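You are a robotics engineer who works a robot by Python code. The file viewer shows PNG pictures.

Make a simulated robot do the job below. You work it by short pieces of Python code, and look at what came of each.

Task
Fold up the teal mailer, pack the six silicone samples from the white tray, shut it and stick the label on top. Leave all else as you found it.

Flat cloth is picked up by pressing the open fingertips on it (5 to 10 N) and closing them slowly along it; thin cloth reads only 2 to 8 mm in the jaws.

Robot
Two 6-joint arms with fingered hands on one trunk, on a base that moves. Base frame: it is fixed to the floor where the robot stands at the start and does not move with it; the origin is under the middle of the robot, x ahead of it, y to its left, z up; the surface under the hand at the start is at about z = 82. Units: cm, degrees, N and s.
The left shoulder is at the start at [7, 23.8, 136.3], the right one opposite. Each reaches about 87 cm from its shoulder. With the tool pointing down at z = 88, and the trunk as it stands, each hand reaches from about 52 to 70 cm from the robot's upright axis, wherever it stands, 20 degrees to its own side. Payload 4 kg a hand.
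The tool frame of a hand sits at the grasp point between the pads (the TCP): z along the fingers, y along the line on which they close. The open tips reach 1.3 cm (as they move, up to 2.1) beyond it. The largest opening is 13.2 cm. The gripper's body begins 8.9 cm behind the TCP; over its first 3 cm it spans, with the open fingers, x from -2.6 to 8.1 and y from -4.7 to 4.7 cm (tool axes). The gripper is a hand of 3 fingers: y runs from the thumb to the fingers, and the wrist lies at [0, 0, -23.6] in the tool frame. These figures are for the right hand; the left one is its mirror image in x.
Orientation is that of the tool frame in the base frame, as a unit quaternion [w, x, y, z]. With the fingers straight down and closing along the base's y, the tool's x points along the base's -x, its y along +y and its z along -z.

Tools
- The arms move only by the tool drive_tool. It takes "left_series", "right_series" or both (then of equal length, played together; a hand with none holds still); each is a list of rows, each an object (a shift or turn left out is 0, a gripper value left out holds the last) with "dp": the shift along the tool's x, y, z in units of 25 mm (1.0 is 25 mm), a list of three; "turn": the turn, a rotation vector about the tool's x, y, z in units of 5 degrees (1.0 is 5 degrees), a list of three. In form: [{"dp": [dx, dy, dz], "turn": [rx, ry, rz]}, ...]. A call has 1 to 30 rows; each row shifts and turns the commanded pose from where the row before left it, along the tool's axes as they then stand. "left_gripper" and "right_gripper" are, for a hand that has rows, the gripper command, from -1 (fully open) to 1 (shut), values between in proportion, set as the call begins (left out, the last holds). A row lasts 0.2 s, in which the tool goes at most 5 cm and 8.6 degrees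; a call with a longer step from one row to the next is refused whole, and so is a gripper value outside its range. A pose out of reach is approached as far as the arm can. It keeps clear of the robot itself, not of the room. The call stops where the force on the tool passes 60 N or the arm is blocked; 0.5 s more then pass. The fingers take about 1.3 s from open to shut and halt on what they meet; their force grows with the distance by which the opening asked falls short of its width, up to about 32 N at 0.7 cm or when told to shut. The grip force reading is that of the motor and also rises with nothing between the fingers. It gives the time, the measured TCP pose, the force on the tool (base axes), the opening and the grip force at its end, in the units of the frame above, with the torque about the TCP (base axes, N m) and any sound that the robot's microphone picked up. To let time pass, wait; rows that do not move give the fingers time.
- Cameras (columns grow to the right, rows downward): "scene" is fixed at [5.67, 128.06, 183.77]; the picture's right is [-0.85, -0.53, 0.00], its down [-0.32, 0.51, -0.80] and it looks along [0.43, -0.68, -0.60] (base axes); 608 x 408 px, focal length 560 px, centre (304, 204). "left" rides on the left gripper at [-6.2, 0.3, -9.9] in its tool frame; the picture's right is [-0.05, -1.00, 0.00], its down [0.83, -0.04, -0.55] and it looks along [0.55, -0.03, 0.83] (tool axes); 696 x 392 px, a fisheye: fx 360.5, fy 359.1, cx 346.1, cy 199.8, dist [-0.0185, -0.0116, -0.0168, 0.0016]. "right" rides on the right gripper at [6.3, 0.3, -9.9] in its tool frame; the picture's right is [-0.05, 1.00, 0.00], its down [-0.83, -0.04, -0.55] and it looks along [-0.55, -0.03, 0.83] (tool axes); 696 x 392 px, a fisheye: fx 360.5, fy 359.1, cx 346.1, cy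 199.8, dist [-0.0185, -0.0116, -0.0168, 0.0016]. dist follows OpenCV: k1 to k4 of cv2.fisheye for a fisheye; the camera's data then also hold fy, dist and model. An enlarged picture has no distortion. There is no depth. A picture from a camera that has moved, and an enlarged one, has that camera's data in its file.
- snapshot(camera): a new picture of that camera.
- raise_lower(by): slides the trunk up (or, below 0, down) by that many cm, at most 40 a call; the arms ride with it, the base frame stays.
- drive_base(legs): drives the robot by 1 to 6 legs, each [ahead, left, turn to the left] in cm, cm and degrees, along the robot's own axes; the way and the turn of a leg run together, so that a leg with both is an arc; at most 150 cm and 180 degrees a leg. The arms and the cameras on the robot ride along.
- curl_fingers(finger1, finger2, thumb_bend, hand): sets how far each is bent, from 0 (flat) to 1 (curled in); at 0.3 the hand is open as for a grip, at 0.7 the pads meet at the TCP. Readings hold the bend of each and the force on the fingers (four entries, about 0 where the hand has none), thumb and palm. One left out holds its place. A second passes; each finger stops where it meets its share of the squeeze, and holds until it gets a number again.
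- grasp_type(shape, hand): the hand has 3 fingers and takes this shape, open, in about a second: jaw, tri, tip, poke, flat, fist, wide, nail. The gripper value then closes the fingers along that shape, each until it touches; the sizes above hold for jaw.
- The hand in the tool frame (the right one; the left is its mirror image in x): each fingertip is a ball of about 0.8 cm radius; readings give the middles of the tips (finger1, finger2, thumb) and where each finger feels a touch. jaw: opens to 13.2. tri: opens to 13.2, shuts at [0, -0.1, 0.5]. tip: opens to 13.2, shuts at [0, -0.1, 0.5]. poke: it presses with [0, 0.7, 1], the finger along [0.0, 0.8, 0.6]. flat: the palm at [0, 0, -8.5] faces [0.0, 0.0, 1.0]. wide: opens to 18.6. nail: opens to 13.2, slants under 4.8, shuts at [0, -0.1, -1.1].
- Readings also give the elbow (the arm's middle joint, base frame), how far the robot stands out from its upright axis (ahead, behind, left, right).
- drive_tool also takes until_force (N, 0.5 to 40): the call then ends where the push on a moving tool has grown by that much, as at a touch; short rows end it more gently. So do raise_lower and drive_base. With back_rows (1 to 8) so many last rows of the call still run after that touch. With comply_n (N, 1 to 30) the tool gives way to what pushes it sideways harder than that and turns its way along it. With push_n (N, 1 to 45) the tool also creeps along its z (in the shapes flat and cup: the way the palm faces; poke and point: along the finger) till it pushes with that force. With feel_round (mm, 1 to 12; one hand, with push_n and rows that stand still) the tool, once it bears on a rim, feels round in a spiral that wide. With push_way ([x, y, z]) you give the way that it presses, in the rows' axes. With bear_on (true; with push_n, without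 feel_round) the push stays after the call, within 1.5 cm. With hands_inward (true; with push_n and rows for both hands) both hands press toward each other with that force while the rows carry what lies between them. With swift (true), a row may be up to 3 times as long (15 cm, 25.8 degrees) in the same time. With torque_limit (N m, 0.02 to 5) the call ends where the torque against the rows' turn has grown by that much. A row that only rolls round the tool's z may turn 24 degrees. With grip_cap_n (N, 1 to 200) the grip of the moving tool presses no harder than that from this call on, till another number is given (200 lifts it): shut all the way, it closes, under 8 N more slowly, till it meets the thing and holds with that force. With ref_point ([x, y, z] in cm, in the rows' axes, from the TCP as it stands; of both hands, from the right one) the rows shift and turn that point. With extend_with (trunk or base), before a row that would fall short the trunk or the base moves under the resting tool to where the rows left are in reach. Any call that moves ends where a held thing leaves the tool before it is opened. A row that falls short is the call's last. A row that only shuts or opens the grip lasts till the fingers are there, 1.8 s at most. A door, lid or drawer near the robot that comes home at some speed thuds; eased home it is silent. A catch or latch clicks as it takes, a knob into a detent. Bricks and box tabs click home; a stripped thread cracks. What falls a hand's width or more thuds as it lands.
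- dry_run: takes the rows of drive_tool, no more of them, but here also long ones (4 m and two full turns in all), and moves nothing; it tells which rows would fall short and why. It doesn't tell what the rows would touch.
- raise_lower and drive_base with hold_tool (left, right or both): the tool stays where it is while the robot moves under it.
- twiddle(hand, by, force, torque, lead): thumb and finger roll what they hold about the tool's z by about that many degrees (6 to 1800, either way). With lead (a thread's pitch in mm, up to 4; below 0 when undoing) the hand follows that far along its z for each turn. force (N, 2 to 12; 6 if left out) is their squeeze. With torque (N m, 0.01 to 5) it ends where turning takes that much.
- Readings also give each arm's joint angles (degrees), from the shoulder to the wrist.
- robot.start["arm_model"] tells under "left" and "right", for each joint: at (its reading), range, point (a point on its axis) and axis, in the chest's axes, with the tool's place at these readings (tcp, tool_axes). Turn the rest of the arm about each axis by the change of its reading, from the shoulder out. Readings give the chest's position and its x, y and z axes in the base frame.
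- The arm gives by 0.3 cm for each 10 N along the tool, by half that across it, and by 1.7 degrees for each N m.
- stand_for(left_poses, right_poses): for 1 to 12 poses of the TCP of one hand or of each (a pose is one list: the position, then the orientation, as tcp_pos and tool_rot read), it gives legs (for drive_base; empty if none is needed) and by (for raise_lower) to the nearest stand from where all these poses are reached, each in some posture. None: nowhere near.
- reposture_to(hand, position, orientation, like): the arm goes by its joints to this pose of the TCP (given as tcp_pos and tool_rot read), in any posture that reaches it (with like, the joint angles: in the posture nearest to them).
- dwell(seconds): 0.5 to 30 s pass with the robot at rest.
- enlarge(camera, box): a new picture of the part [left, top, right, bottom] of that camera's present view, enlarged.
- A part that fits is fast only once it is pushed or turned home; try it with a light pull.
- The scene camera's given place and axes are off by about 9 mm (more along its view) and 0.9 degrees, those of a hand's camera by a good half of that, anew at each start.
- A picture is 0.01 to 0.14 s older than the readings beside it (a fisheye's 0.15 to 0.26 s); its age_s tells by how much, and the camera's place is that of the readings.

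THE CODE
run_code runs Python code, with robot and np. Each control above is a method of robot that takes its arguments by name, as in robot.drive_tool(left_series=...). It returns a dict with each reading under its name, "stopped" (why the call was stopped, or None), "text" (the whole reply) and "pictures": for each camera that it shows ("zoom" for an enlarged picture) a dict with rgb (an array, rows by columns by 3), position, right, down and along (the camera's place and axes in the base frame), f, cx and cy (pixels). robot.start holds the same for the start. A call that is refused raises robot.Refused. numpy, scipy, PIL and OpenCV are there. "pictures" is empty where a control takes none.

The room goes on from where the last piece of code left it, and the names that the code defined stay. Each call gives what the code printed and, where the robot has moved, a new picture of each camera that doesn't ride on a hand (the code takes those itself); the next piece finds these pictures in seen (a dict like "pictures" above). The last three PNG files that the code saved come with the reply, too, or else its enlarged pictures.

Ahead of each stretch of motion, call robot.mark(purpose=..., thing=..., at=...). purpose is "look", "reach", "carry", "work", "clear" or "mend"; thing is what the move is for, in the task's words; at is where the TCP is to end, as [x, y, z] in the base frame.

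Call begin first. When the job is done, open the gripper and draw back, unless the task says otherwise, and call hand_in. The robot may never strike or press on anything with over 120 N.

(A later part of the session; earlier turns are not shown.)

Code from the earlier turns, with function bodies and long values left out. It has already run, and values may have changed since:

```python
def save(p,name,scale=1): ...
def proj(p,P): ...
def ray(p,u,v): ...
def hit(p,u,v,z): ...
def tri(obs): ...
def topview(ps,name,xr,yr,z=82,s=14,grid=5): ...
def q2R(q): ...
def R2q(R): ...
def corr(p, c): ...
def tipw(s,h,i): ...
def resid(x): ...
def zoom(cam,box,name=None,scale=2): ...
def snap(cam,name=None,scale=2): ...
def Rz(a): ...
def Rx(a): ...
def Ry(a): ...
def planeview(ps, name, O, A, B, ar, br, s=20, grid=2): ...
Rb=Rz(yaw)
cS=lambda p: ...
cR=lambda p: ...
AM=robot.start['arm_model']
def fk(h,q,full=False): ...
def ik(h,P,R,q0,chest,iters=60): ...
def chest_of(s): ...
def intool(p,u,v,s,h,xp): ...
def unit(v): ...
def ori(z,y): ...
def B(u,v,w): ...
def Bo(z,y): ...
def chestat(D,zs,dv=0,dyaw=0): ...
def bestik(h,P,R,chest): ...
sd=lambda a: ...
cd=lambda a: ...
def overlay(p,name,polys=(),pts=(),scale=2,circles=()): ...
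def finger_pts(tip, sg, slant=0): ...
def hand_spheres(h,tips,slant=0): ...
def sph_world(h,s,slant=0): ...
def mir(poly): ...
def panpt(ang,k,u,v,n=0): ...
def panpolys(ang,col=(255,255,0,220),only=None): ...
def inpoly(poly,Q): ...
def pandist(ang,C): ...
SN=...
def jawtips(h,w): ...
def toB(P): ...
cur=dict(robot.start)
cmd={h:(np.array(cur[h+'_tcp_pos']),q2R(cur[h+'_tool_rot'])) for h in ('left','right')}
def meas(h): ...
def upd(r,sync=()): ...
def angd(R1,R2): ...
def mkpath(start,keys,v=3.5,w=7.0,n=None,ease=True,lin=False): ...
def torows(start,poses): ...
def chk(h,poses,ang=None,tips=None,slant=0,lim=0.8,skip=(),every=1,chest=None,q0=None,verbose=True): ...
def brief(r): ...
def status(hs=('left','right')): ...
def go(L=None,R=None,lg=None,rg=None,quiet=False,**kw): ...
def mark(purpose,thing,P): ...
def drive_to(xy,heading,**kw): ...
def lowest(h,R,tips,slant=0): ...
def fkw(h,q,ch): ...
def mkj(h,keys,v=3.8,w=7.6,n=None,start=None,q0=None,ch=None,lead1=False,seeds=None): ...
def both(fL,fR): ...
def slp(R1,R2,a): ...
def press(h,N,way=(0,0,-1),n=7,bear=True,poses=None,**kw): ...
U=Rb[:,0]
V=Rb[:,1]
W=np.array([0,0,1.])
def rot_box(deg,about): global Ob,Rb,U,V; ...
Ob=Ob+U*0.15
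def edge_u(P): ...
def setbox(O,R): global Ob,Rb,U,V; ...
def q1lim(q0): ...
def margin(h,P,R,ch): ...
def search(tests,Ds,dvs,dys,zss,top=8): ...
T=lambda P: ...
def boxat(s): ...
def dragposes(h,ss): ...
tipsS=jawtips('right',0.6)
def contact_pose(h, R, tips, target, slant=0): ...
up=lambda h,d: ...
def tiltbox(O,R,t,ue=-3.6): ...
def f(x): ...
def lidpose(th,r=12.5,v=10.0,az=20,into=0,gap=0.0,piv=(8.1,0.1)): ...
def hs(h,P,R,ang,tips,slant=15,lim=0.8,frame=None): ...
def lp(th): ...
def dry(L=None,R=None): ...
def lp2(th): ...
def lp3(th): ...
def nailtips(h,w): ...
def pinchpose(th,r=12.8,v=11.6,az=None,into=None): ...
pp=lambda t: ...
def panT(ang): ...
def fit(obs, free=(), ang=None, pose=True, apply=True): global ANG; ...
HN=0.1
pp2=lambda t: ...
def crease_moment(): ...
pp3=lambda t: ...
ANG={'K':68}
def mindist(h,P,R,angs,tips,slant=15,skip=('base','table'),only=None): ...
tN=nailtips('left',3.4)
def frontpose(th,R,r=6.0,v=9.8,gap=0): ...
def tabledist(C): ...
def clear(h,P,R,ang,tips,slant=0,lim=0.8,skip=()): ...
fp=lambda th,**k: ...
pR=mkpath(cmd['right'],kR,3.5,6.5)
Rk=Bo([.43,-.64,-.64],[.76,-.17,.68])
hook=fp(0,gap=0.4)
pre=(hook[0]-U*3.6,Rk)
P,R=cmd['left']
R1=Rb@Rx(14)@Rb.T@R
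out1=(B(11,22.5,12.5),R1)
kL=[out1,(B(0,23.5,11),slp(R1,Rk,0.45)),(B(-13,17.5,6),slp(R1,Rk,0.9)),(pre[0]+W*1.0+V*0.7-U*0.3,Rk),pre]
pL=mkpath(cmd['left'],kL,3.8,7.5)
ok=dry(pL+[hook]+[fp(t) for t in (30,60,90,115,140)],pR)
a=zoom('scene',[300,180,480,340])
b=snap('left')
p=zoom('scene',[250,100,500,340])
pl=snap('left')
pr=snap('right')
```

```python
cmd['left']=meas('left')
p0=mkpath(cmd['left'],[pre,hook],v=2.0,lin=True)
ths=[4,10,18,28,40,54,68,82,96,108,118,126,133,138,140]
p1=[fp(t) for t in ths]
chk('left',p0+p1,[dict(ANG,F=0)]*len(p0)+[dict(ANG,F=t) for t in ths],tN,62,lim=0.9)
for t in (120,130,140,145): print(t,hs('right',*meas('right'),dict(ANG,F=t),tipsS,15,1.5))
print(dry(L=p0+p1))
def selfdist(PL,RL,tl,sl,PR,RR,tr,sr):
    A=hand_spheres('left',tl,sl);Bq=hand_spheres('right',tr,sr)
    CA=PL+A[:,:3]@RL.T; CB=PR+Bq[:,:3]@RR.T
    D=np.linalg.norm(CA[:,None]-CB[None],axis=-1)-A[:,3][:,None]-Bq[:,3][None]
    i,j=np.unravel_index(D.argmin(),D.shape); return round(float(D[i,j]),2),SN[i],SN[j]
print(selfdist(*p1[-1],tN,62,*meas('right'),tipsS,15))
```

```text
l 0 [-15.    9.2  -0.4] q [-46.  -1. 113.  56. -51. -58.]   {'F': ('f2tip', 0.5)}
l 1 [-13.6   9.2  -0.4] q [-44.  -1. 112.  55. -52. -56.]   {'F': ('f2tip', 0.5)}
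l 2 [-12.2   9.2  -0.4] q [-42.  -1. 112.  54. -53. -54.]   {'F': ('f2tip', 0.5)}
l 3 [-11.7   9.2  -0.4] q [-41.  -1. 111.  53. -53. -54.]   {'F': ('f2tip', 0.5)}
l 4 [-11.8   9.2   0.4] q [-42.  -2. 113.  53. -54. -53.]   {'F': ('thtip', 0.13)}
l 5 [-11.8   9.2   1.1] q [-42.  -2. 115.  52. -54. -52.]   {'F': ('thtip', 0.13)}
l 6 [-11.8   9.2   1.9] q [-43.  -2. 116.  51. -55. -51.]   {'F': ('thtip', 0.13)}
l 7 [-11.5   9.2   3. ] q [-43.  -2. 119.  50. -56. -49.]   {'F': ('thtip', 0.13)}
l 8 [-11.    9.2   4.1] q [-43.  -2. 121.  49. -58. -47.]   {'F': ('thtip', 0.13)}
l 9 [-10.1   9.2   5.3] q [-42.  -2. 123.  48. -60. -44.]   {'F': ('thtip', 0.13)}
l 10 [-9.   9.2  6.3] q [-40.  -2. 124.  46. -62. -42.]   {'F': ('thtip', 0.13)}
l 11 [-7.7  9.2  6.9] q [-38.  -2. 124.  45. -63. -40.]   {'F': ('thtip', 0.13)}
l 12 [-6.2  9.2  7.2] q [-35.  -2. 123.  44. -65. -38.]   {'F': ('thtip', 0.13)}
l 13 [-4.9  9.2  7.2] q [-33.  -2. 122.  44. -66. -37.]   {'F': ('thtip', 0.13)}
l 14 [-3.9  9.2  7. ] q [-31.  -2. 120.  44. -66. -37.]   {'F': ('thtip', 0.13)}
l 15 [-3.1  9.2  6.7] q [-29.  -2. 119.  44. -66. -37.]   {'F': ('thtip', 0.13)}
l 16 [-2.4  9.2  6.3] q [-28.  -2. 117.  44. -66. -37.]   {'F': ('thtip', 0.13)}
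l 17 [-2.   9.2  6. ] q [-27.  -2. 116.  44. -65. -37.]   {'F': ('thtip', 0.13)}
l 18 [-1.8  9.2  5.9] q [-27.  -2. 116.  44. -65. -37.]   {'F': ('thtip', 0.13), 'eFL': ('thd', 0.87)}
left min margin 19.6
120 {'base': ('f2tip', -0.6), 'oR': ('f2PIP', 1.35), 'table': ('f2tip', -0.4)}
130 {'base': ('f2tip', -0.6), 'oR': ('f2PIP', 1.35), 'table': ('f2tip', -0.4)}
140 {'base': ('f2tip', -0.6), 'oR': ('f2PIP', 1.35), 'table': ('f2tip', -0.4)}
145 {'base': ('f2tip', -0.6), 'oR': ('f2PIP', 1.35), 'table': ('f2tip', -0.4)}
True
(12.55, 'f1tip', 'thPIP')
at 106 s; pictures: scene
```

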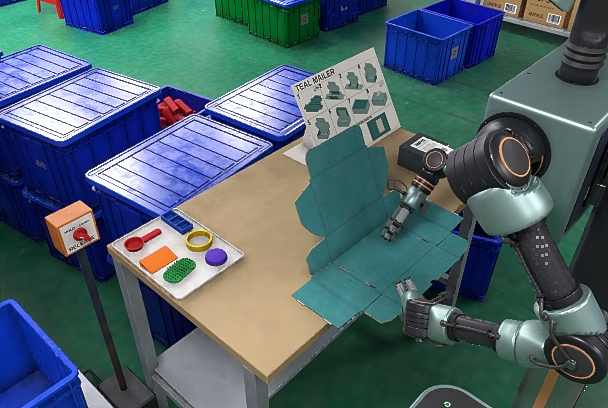

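```python
PR,RR=meas('right'); print('holder contact',toB(PR+RR@np.array([-1.47,2.41,-0.48])))
assert dry(L=p0+p1)
mark('reach','front wall of the teal mailer',hook[0])
r=go(L=p0)
if not r['stopped'] and np.linalg.norm(cur['left_wrist_force'])<4:
    mark('work','front wall of the teal mailer',p1[-1][0])
    r=go(L=p1[:6]); status(('right',))
p=zoom('scene',[280,160,500,340]); overlay(p,'a.png',panpolys(dict(ANG,F=54)),scale=2)
pl=snap('left'); overlay(pl,'b.png',panpolys(dict(ANG,F=54)),scale=2)
```

```text
holder contact [ 2.62 -7.52  0.22]
t 108.3 stopped: None
left B [-11.59   9.33  -0.62] err [ 0.1   0.11 -0.23] 0.25 F [-0.06 -0.82 -0.2 ] w 3.33 ff [0.1, 0.1, 0.0, 0.0, 0.0, 0.1] q [-41.2  -1.4 111.1  53.7 -52.3 -54.4]
   | right_still pressing with: 27 | right_touch: [-, [-1.64, 1.39, 0.91], -] | left joints allow a turn about the tool's z of: [110.0, -220.0]
t 110.0 stopped: None
left B [-9.99  9.33  4.93] err [ 0.15  0.11 -0.4 ] 0.4 F [-1.37  0.27 -6.3 ] w 3.44 ff [0.0, 0.1, 0.0, 0.0, 5.2, 0.0] q [-42.2  -2.  122.2  48.1 -58.9 -45.3]
   | left_touch: [-, -, [0.16, -2.07, -1.21]] | right_still pressing with: 27 | right_touch: [-, [-1.52, 1.41, 0.91], -] | left joints allow a turn about the tool's z of: [120.0, -210.0]
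t 110.0 stopped: None
right B [ 2.71 -4.71  2.32] err [-0.26  0.49  0.46] 1.0 F [-1.92 -0.03 28.1 ] w 0.64 ff [0.1, 28.2, 0.0, 0.0, 0.0, 0.0] q [ -5.9  -1.4  95.7  43.8 -83.7  65.3]
   | left_touch: [-, -, [0.16, -2.07, -1.21]] | right_still pressing with: 27 | right_touch: [-, [-1.52, 1.41, 0.91], -] | left joints allow a turn about the tool's z of: [120.0, -210.0]
at 110 s; pictures: scene, a.png, b.png
```

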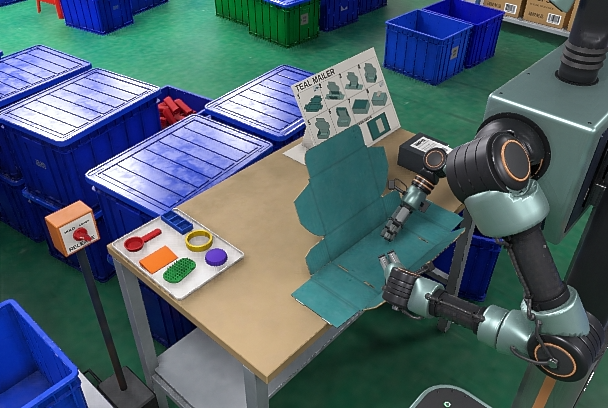

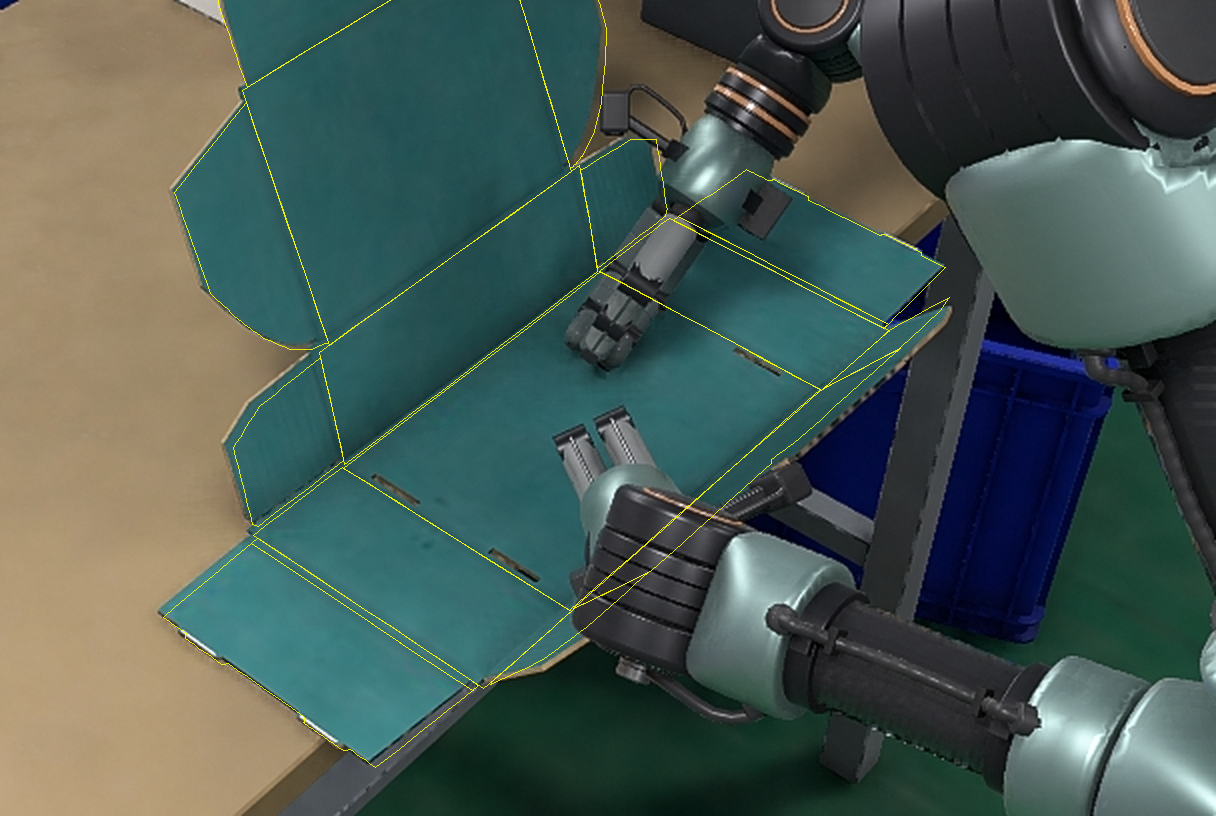

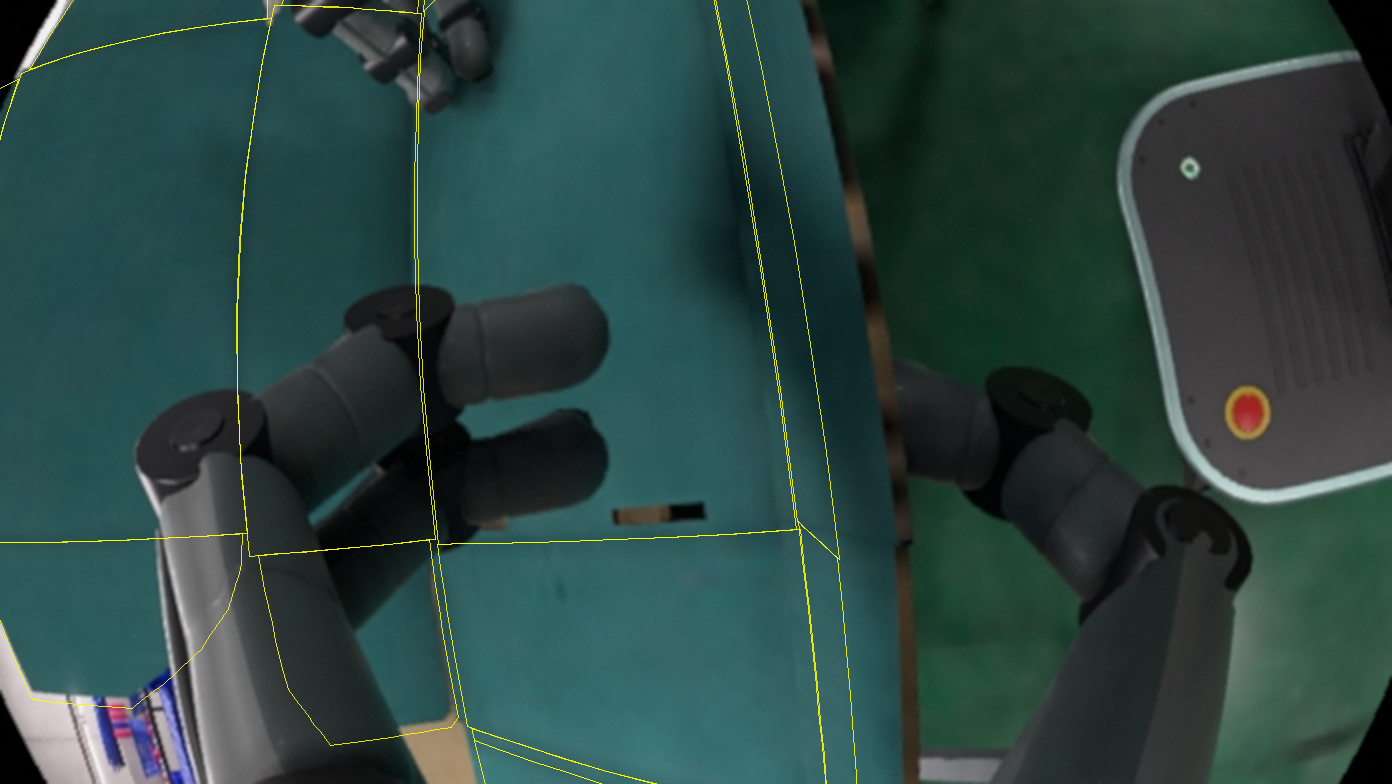

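```python
r=go(L=p1[6:10]); status(('right',))
p=zoom('scene',[280,160,500,340]); overlay(p,'a.png',panpolys(dict(ANG,F=105)),scale=2)
pl=snap('left'); overlay(pl,'b.png',panpolys(dict(ANG,F=105)),scale=2)
pr=snap('right'); overlay(pr,'c.png',panpolys(dict(ANG,F=105)),scale=2)
```

```text
t 111.3 stopped: None
left B [-4.74  9.54  7.02] err [ 0.18  0.32 -0.18] 0.34 F [-4.04 -0.1  -1.  ] w 3.27 ff [0.0, 0.0, 0.0, 0.1, 3.8, 0.0] q [-33.1  -2.3 121.8  44.3 -64.9 -37.8]
   | left_touch: [-, -, [0.45, -1.67, -0.48]] | right_still pressing with: 27 | right_touch: [-, [-1.57, 1.6, 0.85], -] | left joints allow a turn about the tool's z of: [130.0, -210.0]
t 111.3 stopped: None
right B [ 2.87 -4.55  2.44] err [-0.09  0.64  0.58] 1.15 F [ 0.65  1.53 28.  ] w 0.64 ff [0.0, 28.1, 0.1, 0.1, 0.0, 0.1] q [ -5.8  -1.5  95.5  44.  -83.3  65.1]
   | left_touch: [-, -, [0.45, -1.67, -0.48]] | right_still pressing with: 27 | right_touch: [-, [-1.57, 1.6, 0.85], -] | left joints allow a turn about the tool's z of: [130.0, -210.0]
at 111 s; pictures: scene, a.png, b.png, c.png
```

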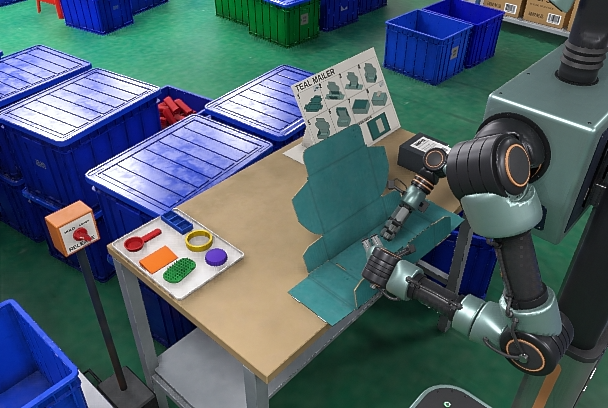

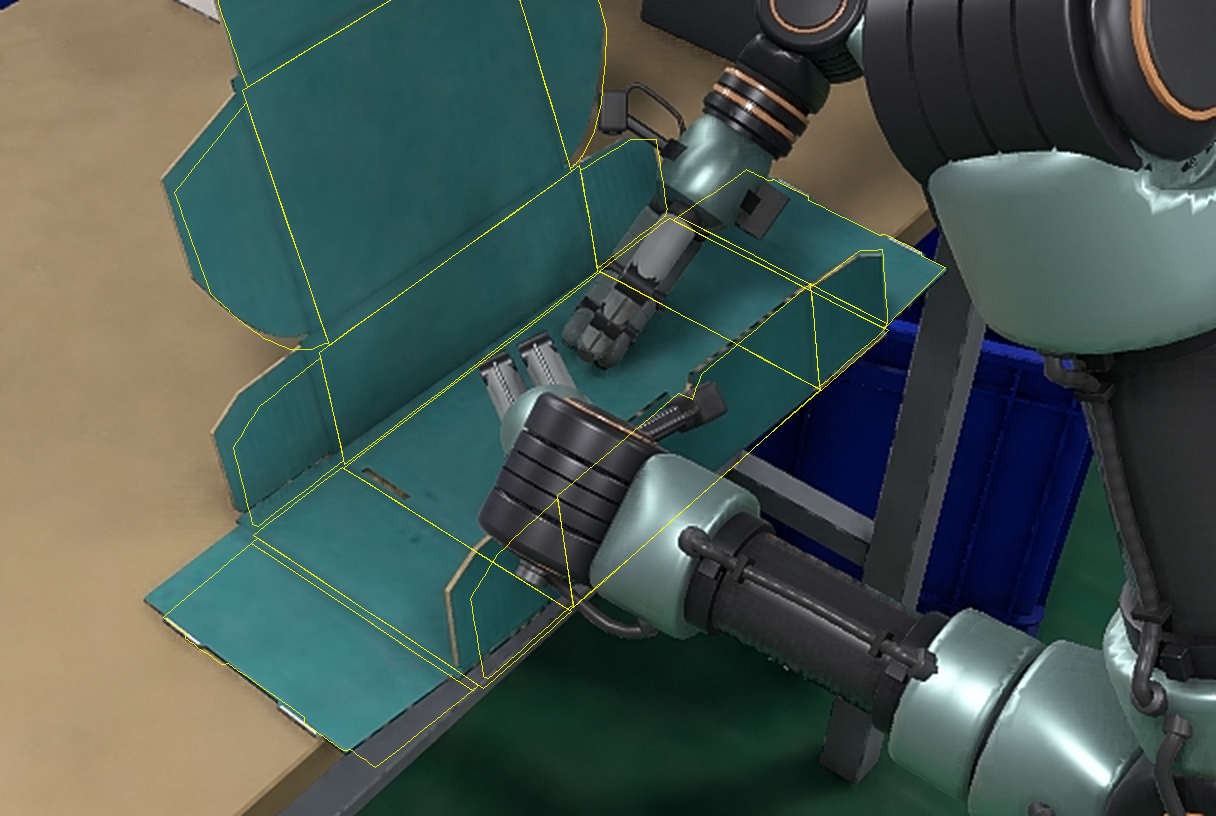

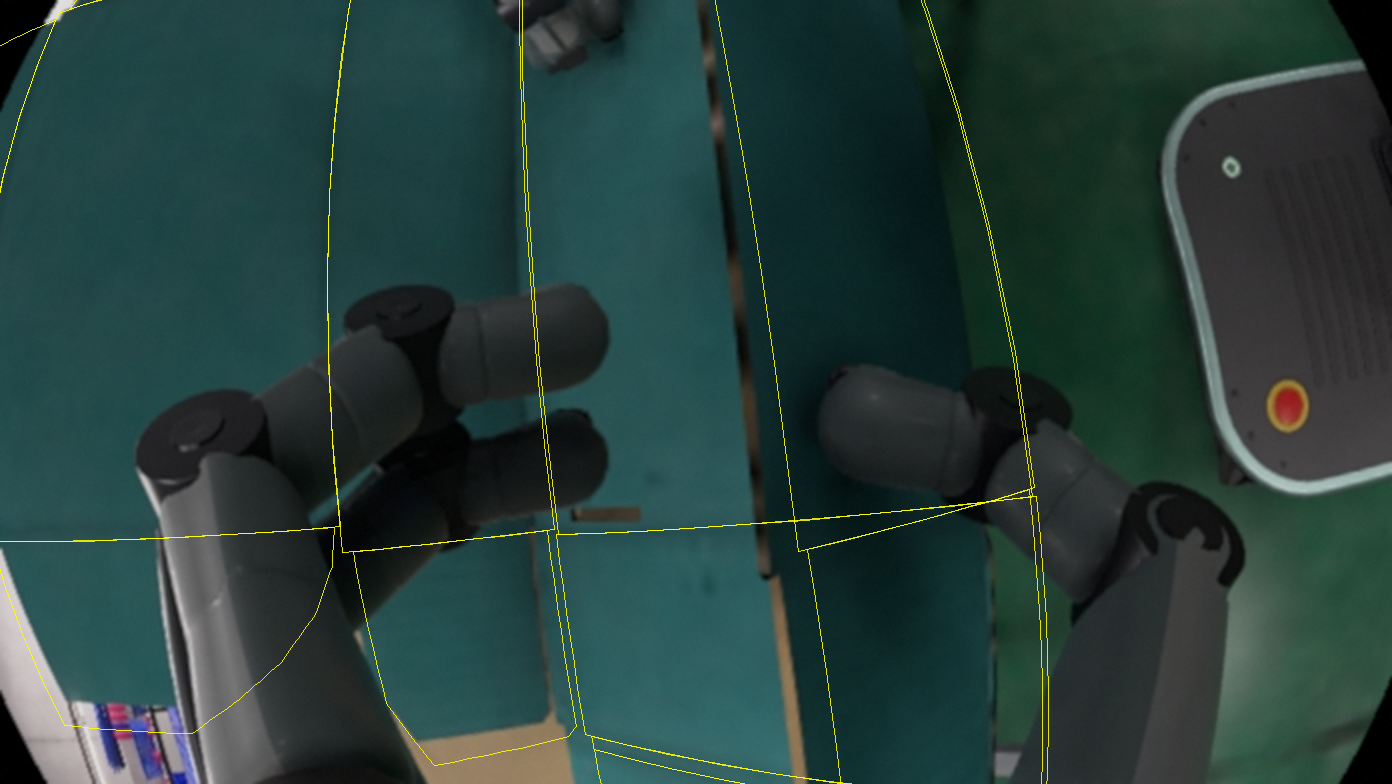

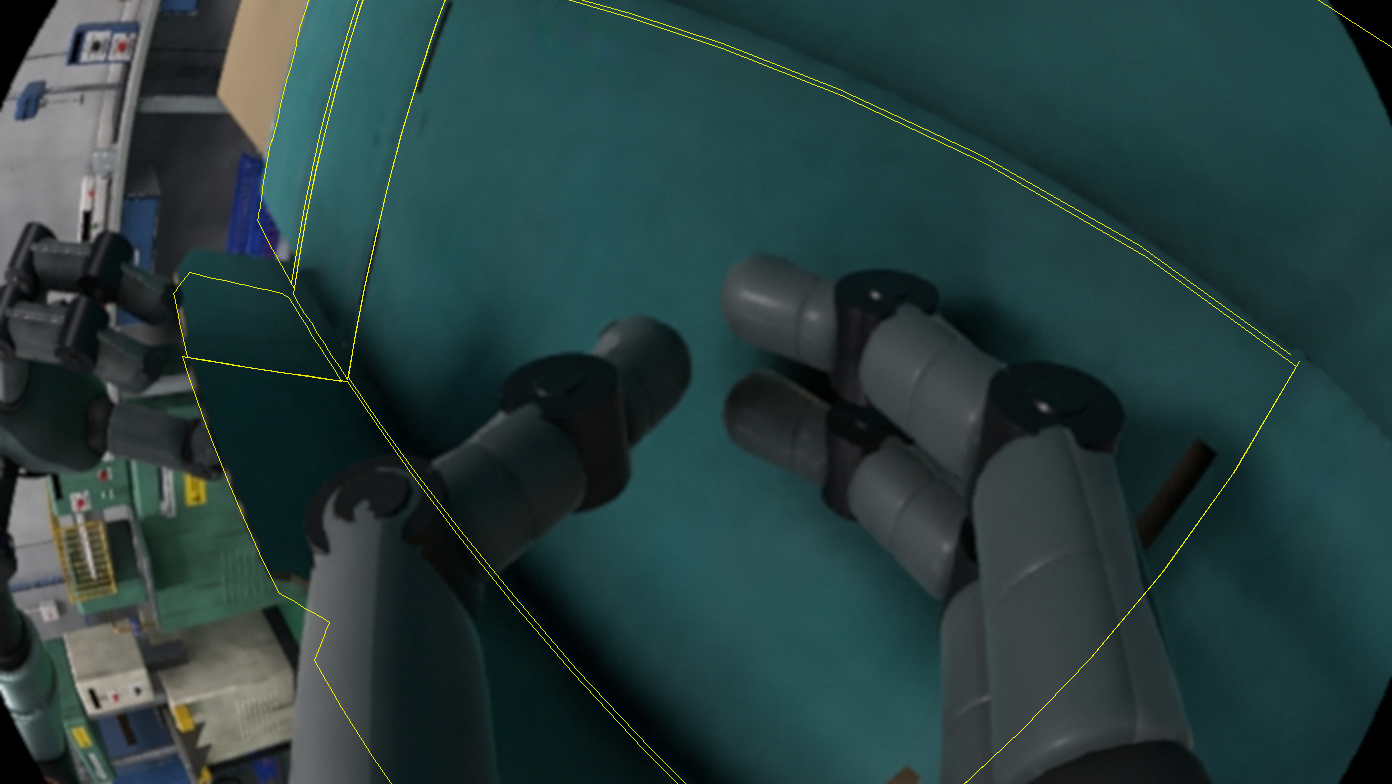

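```python
a=fit([(p,146,600,2,'iL',7.5,28,0),(p,347,750,2,'iL',-7.5,28,0),(p,944,266,2,'iR',-7.5,-28,0),(p,448,590,2,'eFL',-13.8,19.95,0),(p,881,254,2,'eFR',-13.8,-19.95,0),(p,456,662,2,'eFL',-8.7,19.95,0),(p,213,431,2,'eKL',13.8,19.95,0),(p,163,181,2,'flL',28.5,18.1,0)],free=('F','K','lid'),ang=dict(ANG,F=105))
overlay(p,'a.png',panpolys(ANG),scale=2); overlay(pl,'b.png',panpolys(ANG),scale=2)
PL,RL=meas('left'); th_=toB(PL+RL@np.array(tN[2])); print(th_, np.degrees(np.arctan2(th_[2]-0.2,-(th_[0]+8.1))), np.hypot(th_[2]-0.2,th_[0]+8.1))
print(Ob,np.degrees(np.arctan2(Rb[1,0],Rb[0,0])))
for t in (130,140,145,150): print(t,hs('right',*meas('right'),dict(ANG,F=t),tipsS,15,1.5))
```

```text
dpose [ 0.89  0.04 -1.75] {'F': 101.8, 'K': 69.3, 'lid': -3.0} res [0.16 0.11 0.22 0.13 0.18 0.22 0.02 0.2 ]
[-8.35 10.41  6.07] 87.51799120402245 5.8744523189222235
[48.81 22.09 82.1 ] -11.634270429684529
130 {'base': ('f2tip', -0.03), 'table': ('f2tip', 0.17)}
140 {'base': ('f2tip', -0.03), 'table': ('f2tip', 0.17)}
145 {'base': ('f2tip', -0.03), 'table': ('f2tip', 0.17)}
150 {'base': ('f2tip', -0.03), 'table': ('f2tip', 0.17)}
at 111 s; pictures: a.png, b.png
```

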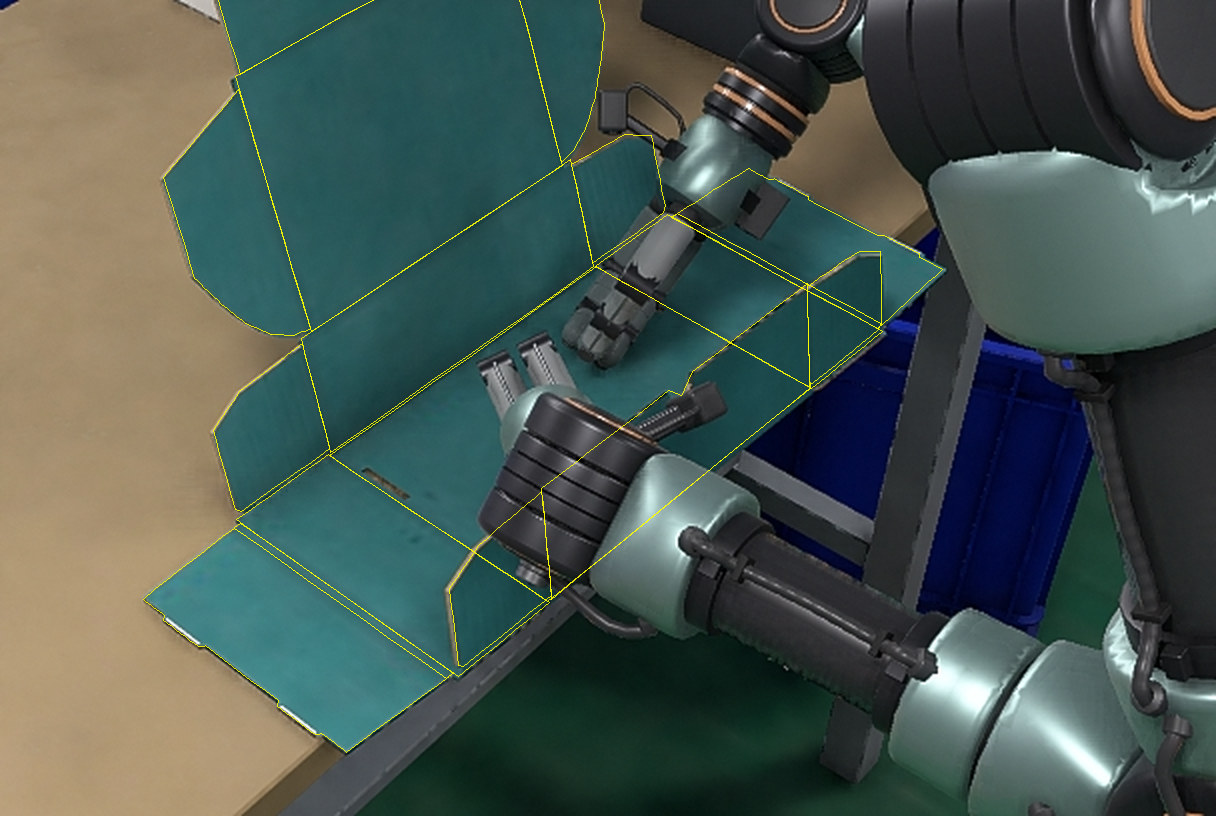

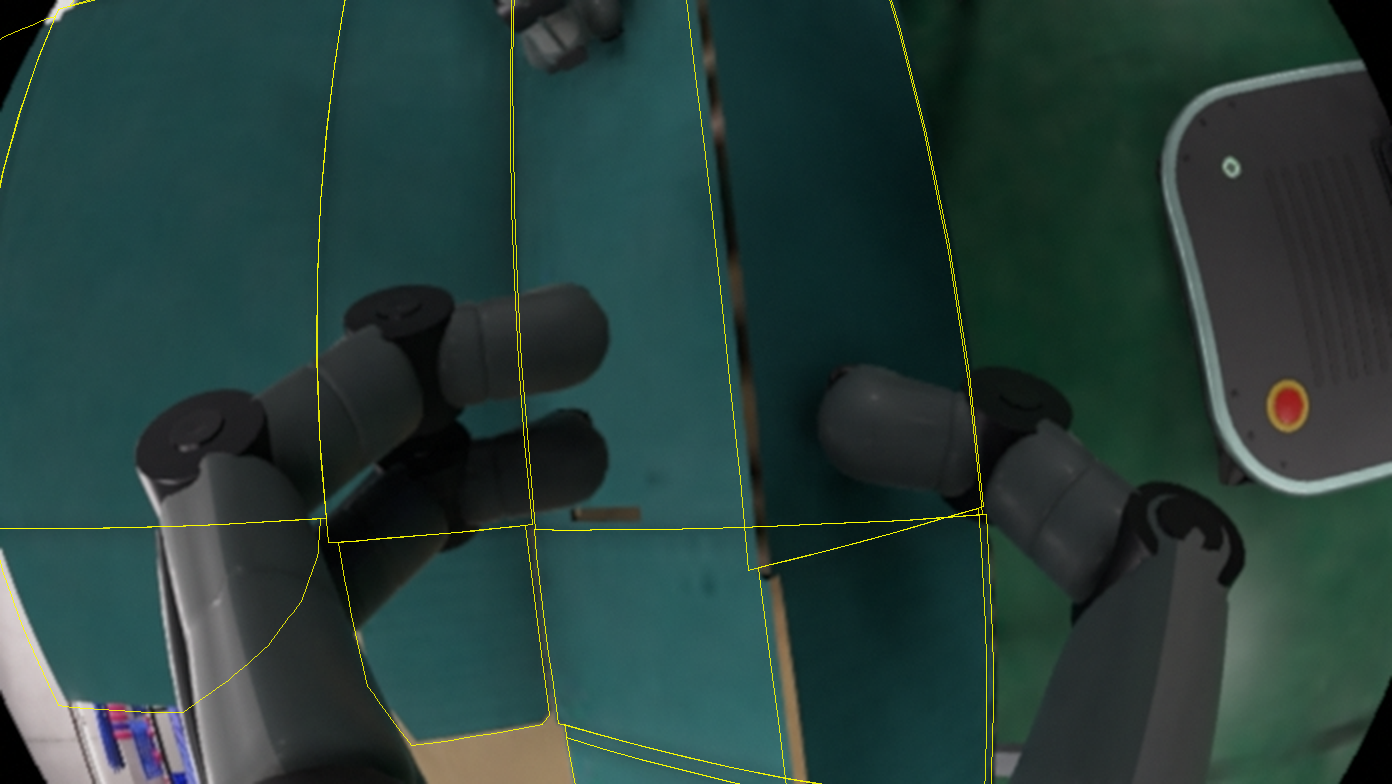

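```python
ths=[106,115,124,132,138,142,144]
p2=[fp(t,r=6.1) for t in ths]
chk('left',p2,[dict(ANG,F=t) for t in ths],tN,62,lim=0.9,every=3)
assert dry(L=p2)
mark('work','front wall of the teal mailer',p2[-1][0])
r=go(L=p2); status(('right',))
p=zoom('scene',[280,160,500,340]); overlay(p,'a.png',panpolys(dict(ANG,F=140)),scale=2)
pl=snap('left'); overlay(pl,'b.png',panpolys(dict(ANG,F=140)),scale=2)
pr=snap('right'); overlay(pr,'c.png',panpolys(dict(ANG,F=140)),scale=2)
```

```text
l 0 [-5.1  9.3  7.3] q [-31.  -2. 121.  44. -66. -36.]   {'F': ('thtip', 0.13)}
l 3 [-2.4  9.3  6.4] q [-26.  -2. 116.  44. -66. -36.]   {'F': ('thtip', 0.13)}
l 6 [-1.4  9.3  5.6] q [-24.  -2. 114.  44. -66. -36.]   {'F': ('thtip', 0.13), 'eFL': ('thDIP', 0.78)}
left min margin 21.2
t 113.2 stopped: None
left B [-1.47  9.44  5.81] err [-0.07  0.14  0.17] 0.48 F [-8.6  -1.36  8.1 ] w 3.42 ff [0.0, 0.0, 0.1, 0.1, 12.9, 0.1] q [-24.4  -1.6 114.5  44.  -65.6 -36. ]
   | left_touch: [-, -, [0.49, -2.35, -0.57]] | right_still pressing with: 27 | right_touch: [-, [-1.62, 1.59, 0.98], -] | left joints allow a turn about the tool's z of: [130.0, -200.0]
t 113.2 stopped: None
right B [ 2.17 -4.52  2.47] err [-0.06  0.65  0.61] 1.2 F [ 3.94  0.2  26.9 ] w 0.64 ff [0.0, 27.3, 0.0, 0.1, 0.1, 0.1] q [ -5.7  -1.5  95.4  44.1 -83.2  64.9]
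   | left_touch: [-, -, [0.49, -2.35, -0.57]] | right_still pressing with: 27 | right_touch: [-, [-1.62, 1.59, 0.98], -] | left joints allow a turn about the tool's z of: [130.0, -200.0]
at 113 s; pictures: scene, a.png, b.png, c.png
```

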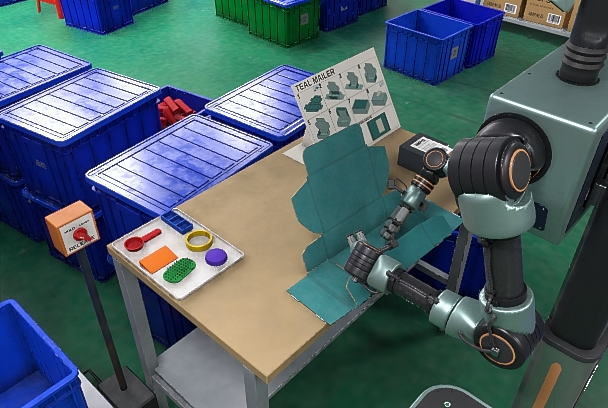

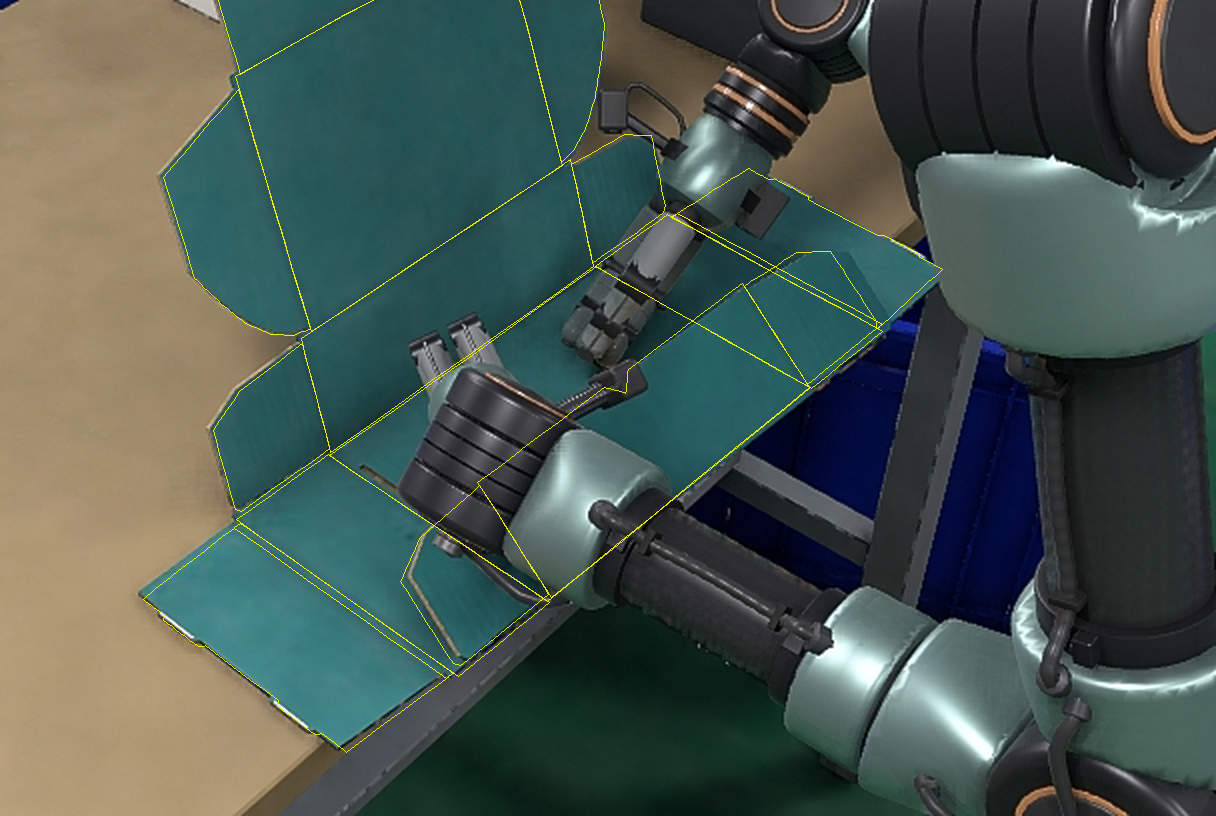

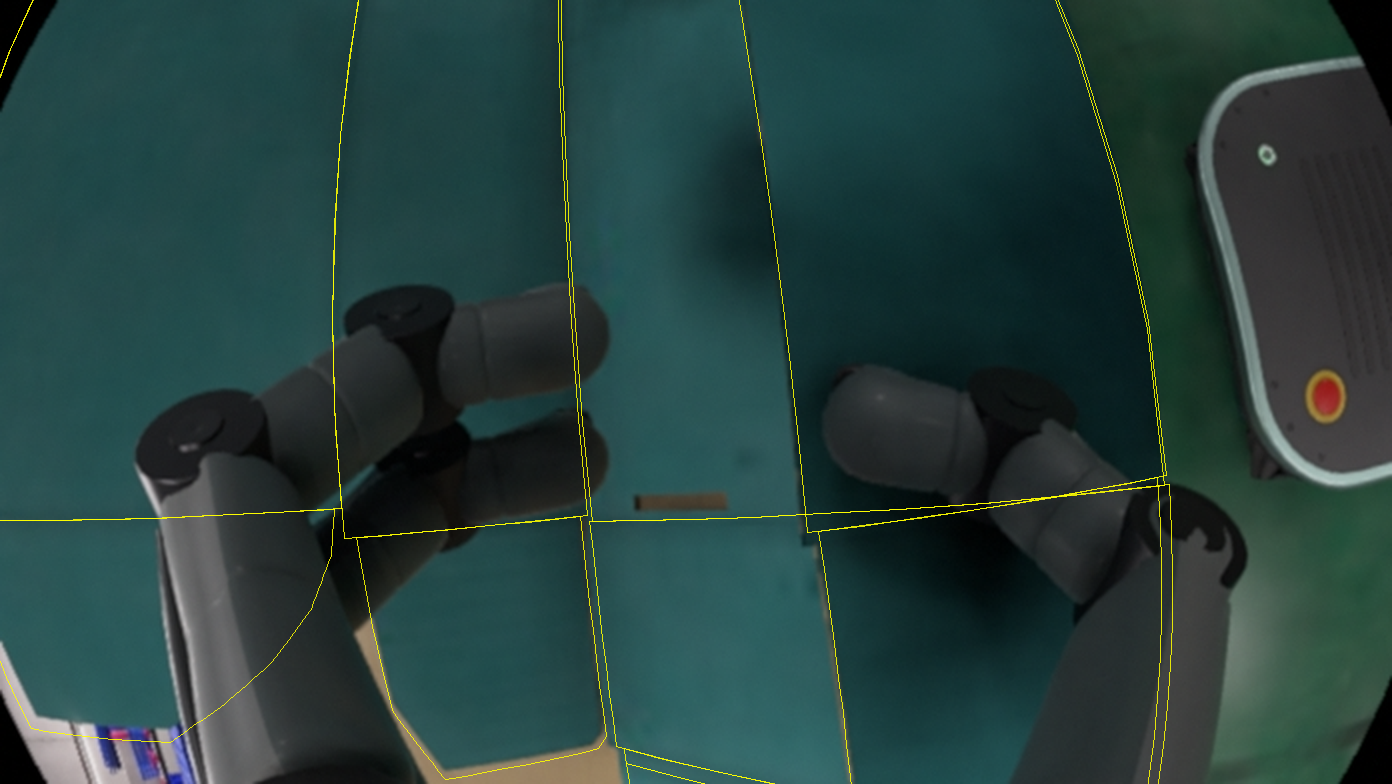

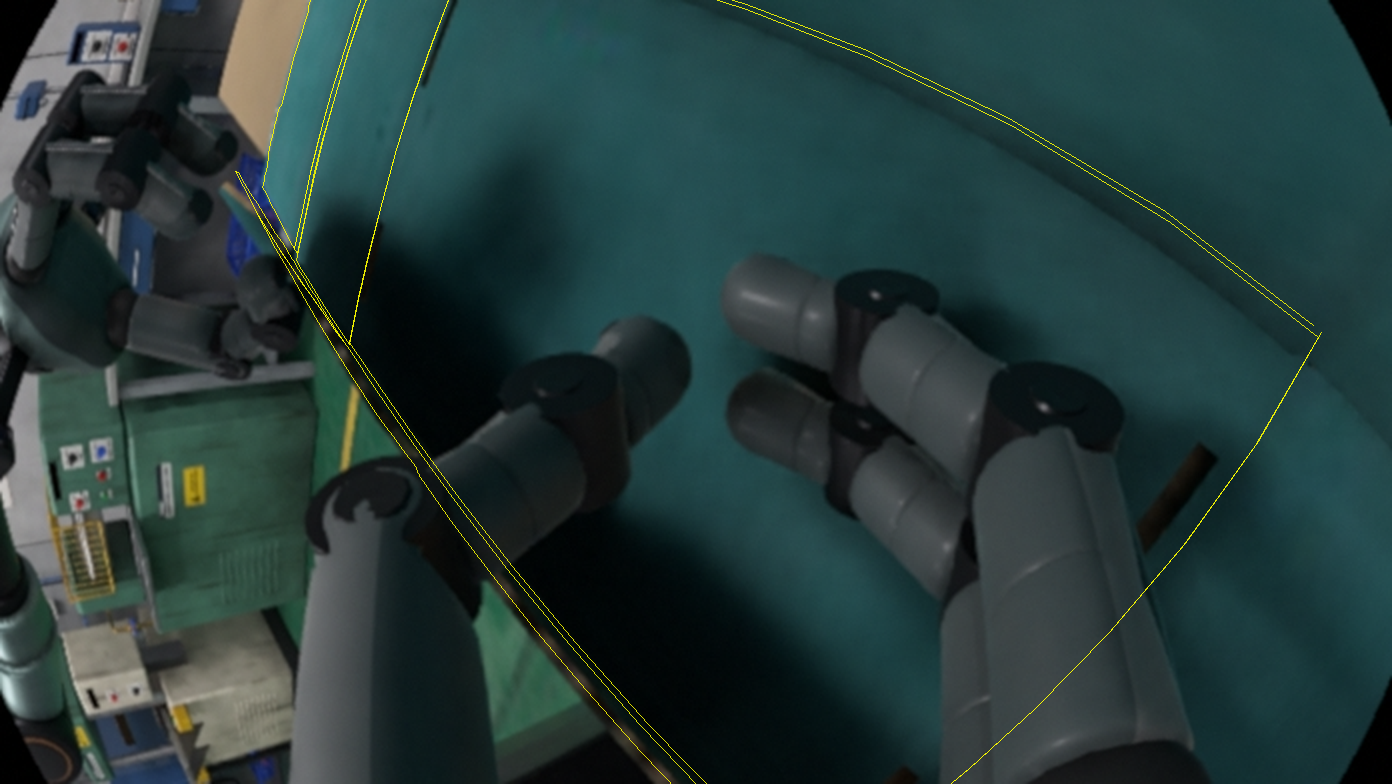

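```python
a=fit([(p,140,595,2,'iL',7.5,28,0),(p,344,747,2,'iL',-7.5,28,0),(p,944,266,2,'iR',-7.5,-28,0),(p,407,579,2,'eFL',-13.8,19.95,0),(p,461,659,2,'eFL',-8.7,19.95,0),(p,208,428,2,'eKL',13.8,19.95,0),(p,159,178,2,'flL',28.5,18.1,0)],free=('F','K','lid'),ang=dict(ANG,F=140))
ths=[134,120,104,88,76,68,64]
p3=[fp(t,r=6.0) for t in ths]
assert dry(L=p3)
mark('clear','front wall of the teal mailer',p3[-1][0])
r=go(L=p3); status(('right',))
p=zoom('scene',[250,100,500,340]); overlay(p,'a.png',panpolys(dict(ANG,F=75)),scale=2)
pl=snap('left'); overlay(pl,'b.png',panpolys(dict(ANG,F=75)),scale=2)
pr=snap('right'); overlay(pr,'c.png',panpolys(dict(ANG,F=75)),scale=2)
print(SN); print(AM['left'])
```

```text
dpose [ 0.11 -0.17  0.01] {'F': 134.5, 'K': 63.7, 'lid': 4.1} res [0.24 0.19 0.11 0.11 0.35 0.04 0.18]
t 115.0 stopped: None
left B [-9.06  9.47  5.54] err [ 0.25  0.18 -0.5 ] 0.25 F [-0.18 -0.14 -0.5 ] w 3.41 ff [0.0, 0.1, 0.0, 0.1, 0.0, 0.0] q [-38.6  -1.3 122.3  46.7 -61.1 -41.7]
   | right_still pressing with: 27 | right_touch: [-, [-1.6, 1.53, 0.99], -] | left joints allow a turn about the tool's z of: [130.0, -210.0]
t 115.0 stopped: None
right B [ 2.15 -4.42  2.39] err [0.02 0.58 0.53] 1.12 F [ 2.94  0.09 28.6 ] w 0.62 ff [0.1, 27.7, 0.0, 0.0, 0.0, 0.0] q [ -5.8  -1.4  95.5  44.  -83.3  65. ]
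   | right_still pressing with: 27 | right_touch: [-, [-1.6, 1.53, 0.99], -] | left joints allow a turn about the tool's z of: [130.0, -210.0]
['f1p', 'f1p', 'f1p', 'f1PIP', 'f1m', 'f1m', 'f1DIP', 'f1d', 'f1d', 'f1tip', 'f2p', 'f2p', 'f2p', 'f2PIP', 'f2m', 'f2m', 'f2DIP', 'f2d', 'f2d', 'f2tip', 'thp', 'thp', 'thp', 'thPIP', 'thm', 'thm', 'thDIP', 'thd', 'thd', 'thtip', 'palm', 'palm', 'palm', 'palm', 'palm', 'palm', 'neck', 'neck', 'wrist', 'cam', 'cam', 'brk', 'brk', 'box', 'box']
{'at': [17.82, 21.99, 0.0, 97.2, 23.05, -114.36, 92.94], 'range': [[-66.0, 170.0], [-23.0, 147.0], [0.0, 0.0], [2.0, 144.0], [-164.0, 164.0], [-115.0, 115.0], [-172.0, 172.0]], 'point': [[6.59, 16.65, 0.08], [6.59, 23.63, 0.09], [9.35, 27.24, -8.39], [18.62, 35.66, -27.25], [28.99, 36.29, -25.54], [48.46, 35.28, -16.6], [48.49, 35.28, -22.1]], 'axis': [[0.0, -1.0, -0.001], [0.9511, -0.0003, 0.3088], [0.0, 0.0, 0.0], [0.1156, -0.9269, -0.3571], [-0.9077, 0.0473, -0.4168], [-0.0515, -0.9987, -0.0013], [-0.0049, -0.001, 1.0]], 'slides': [False, False, False, False, False, False, False], 'tcp': [48.58, 35.3, -40.23], 'tool_axes': [[-1.0, 0.0002, -0.0049], [0.0002, 1.0, 0.001], [0.0049, 0.001, -1.0]]}
at 115 s; pictures: scene, a.png, b.png, c.png
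```

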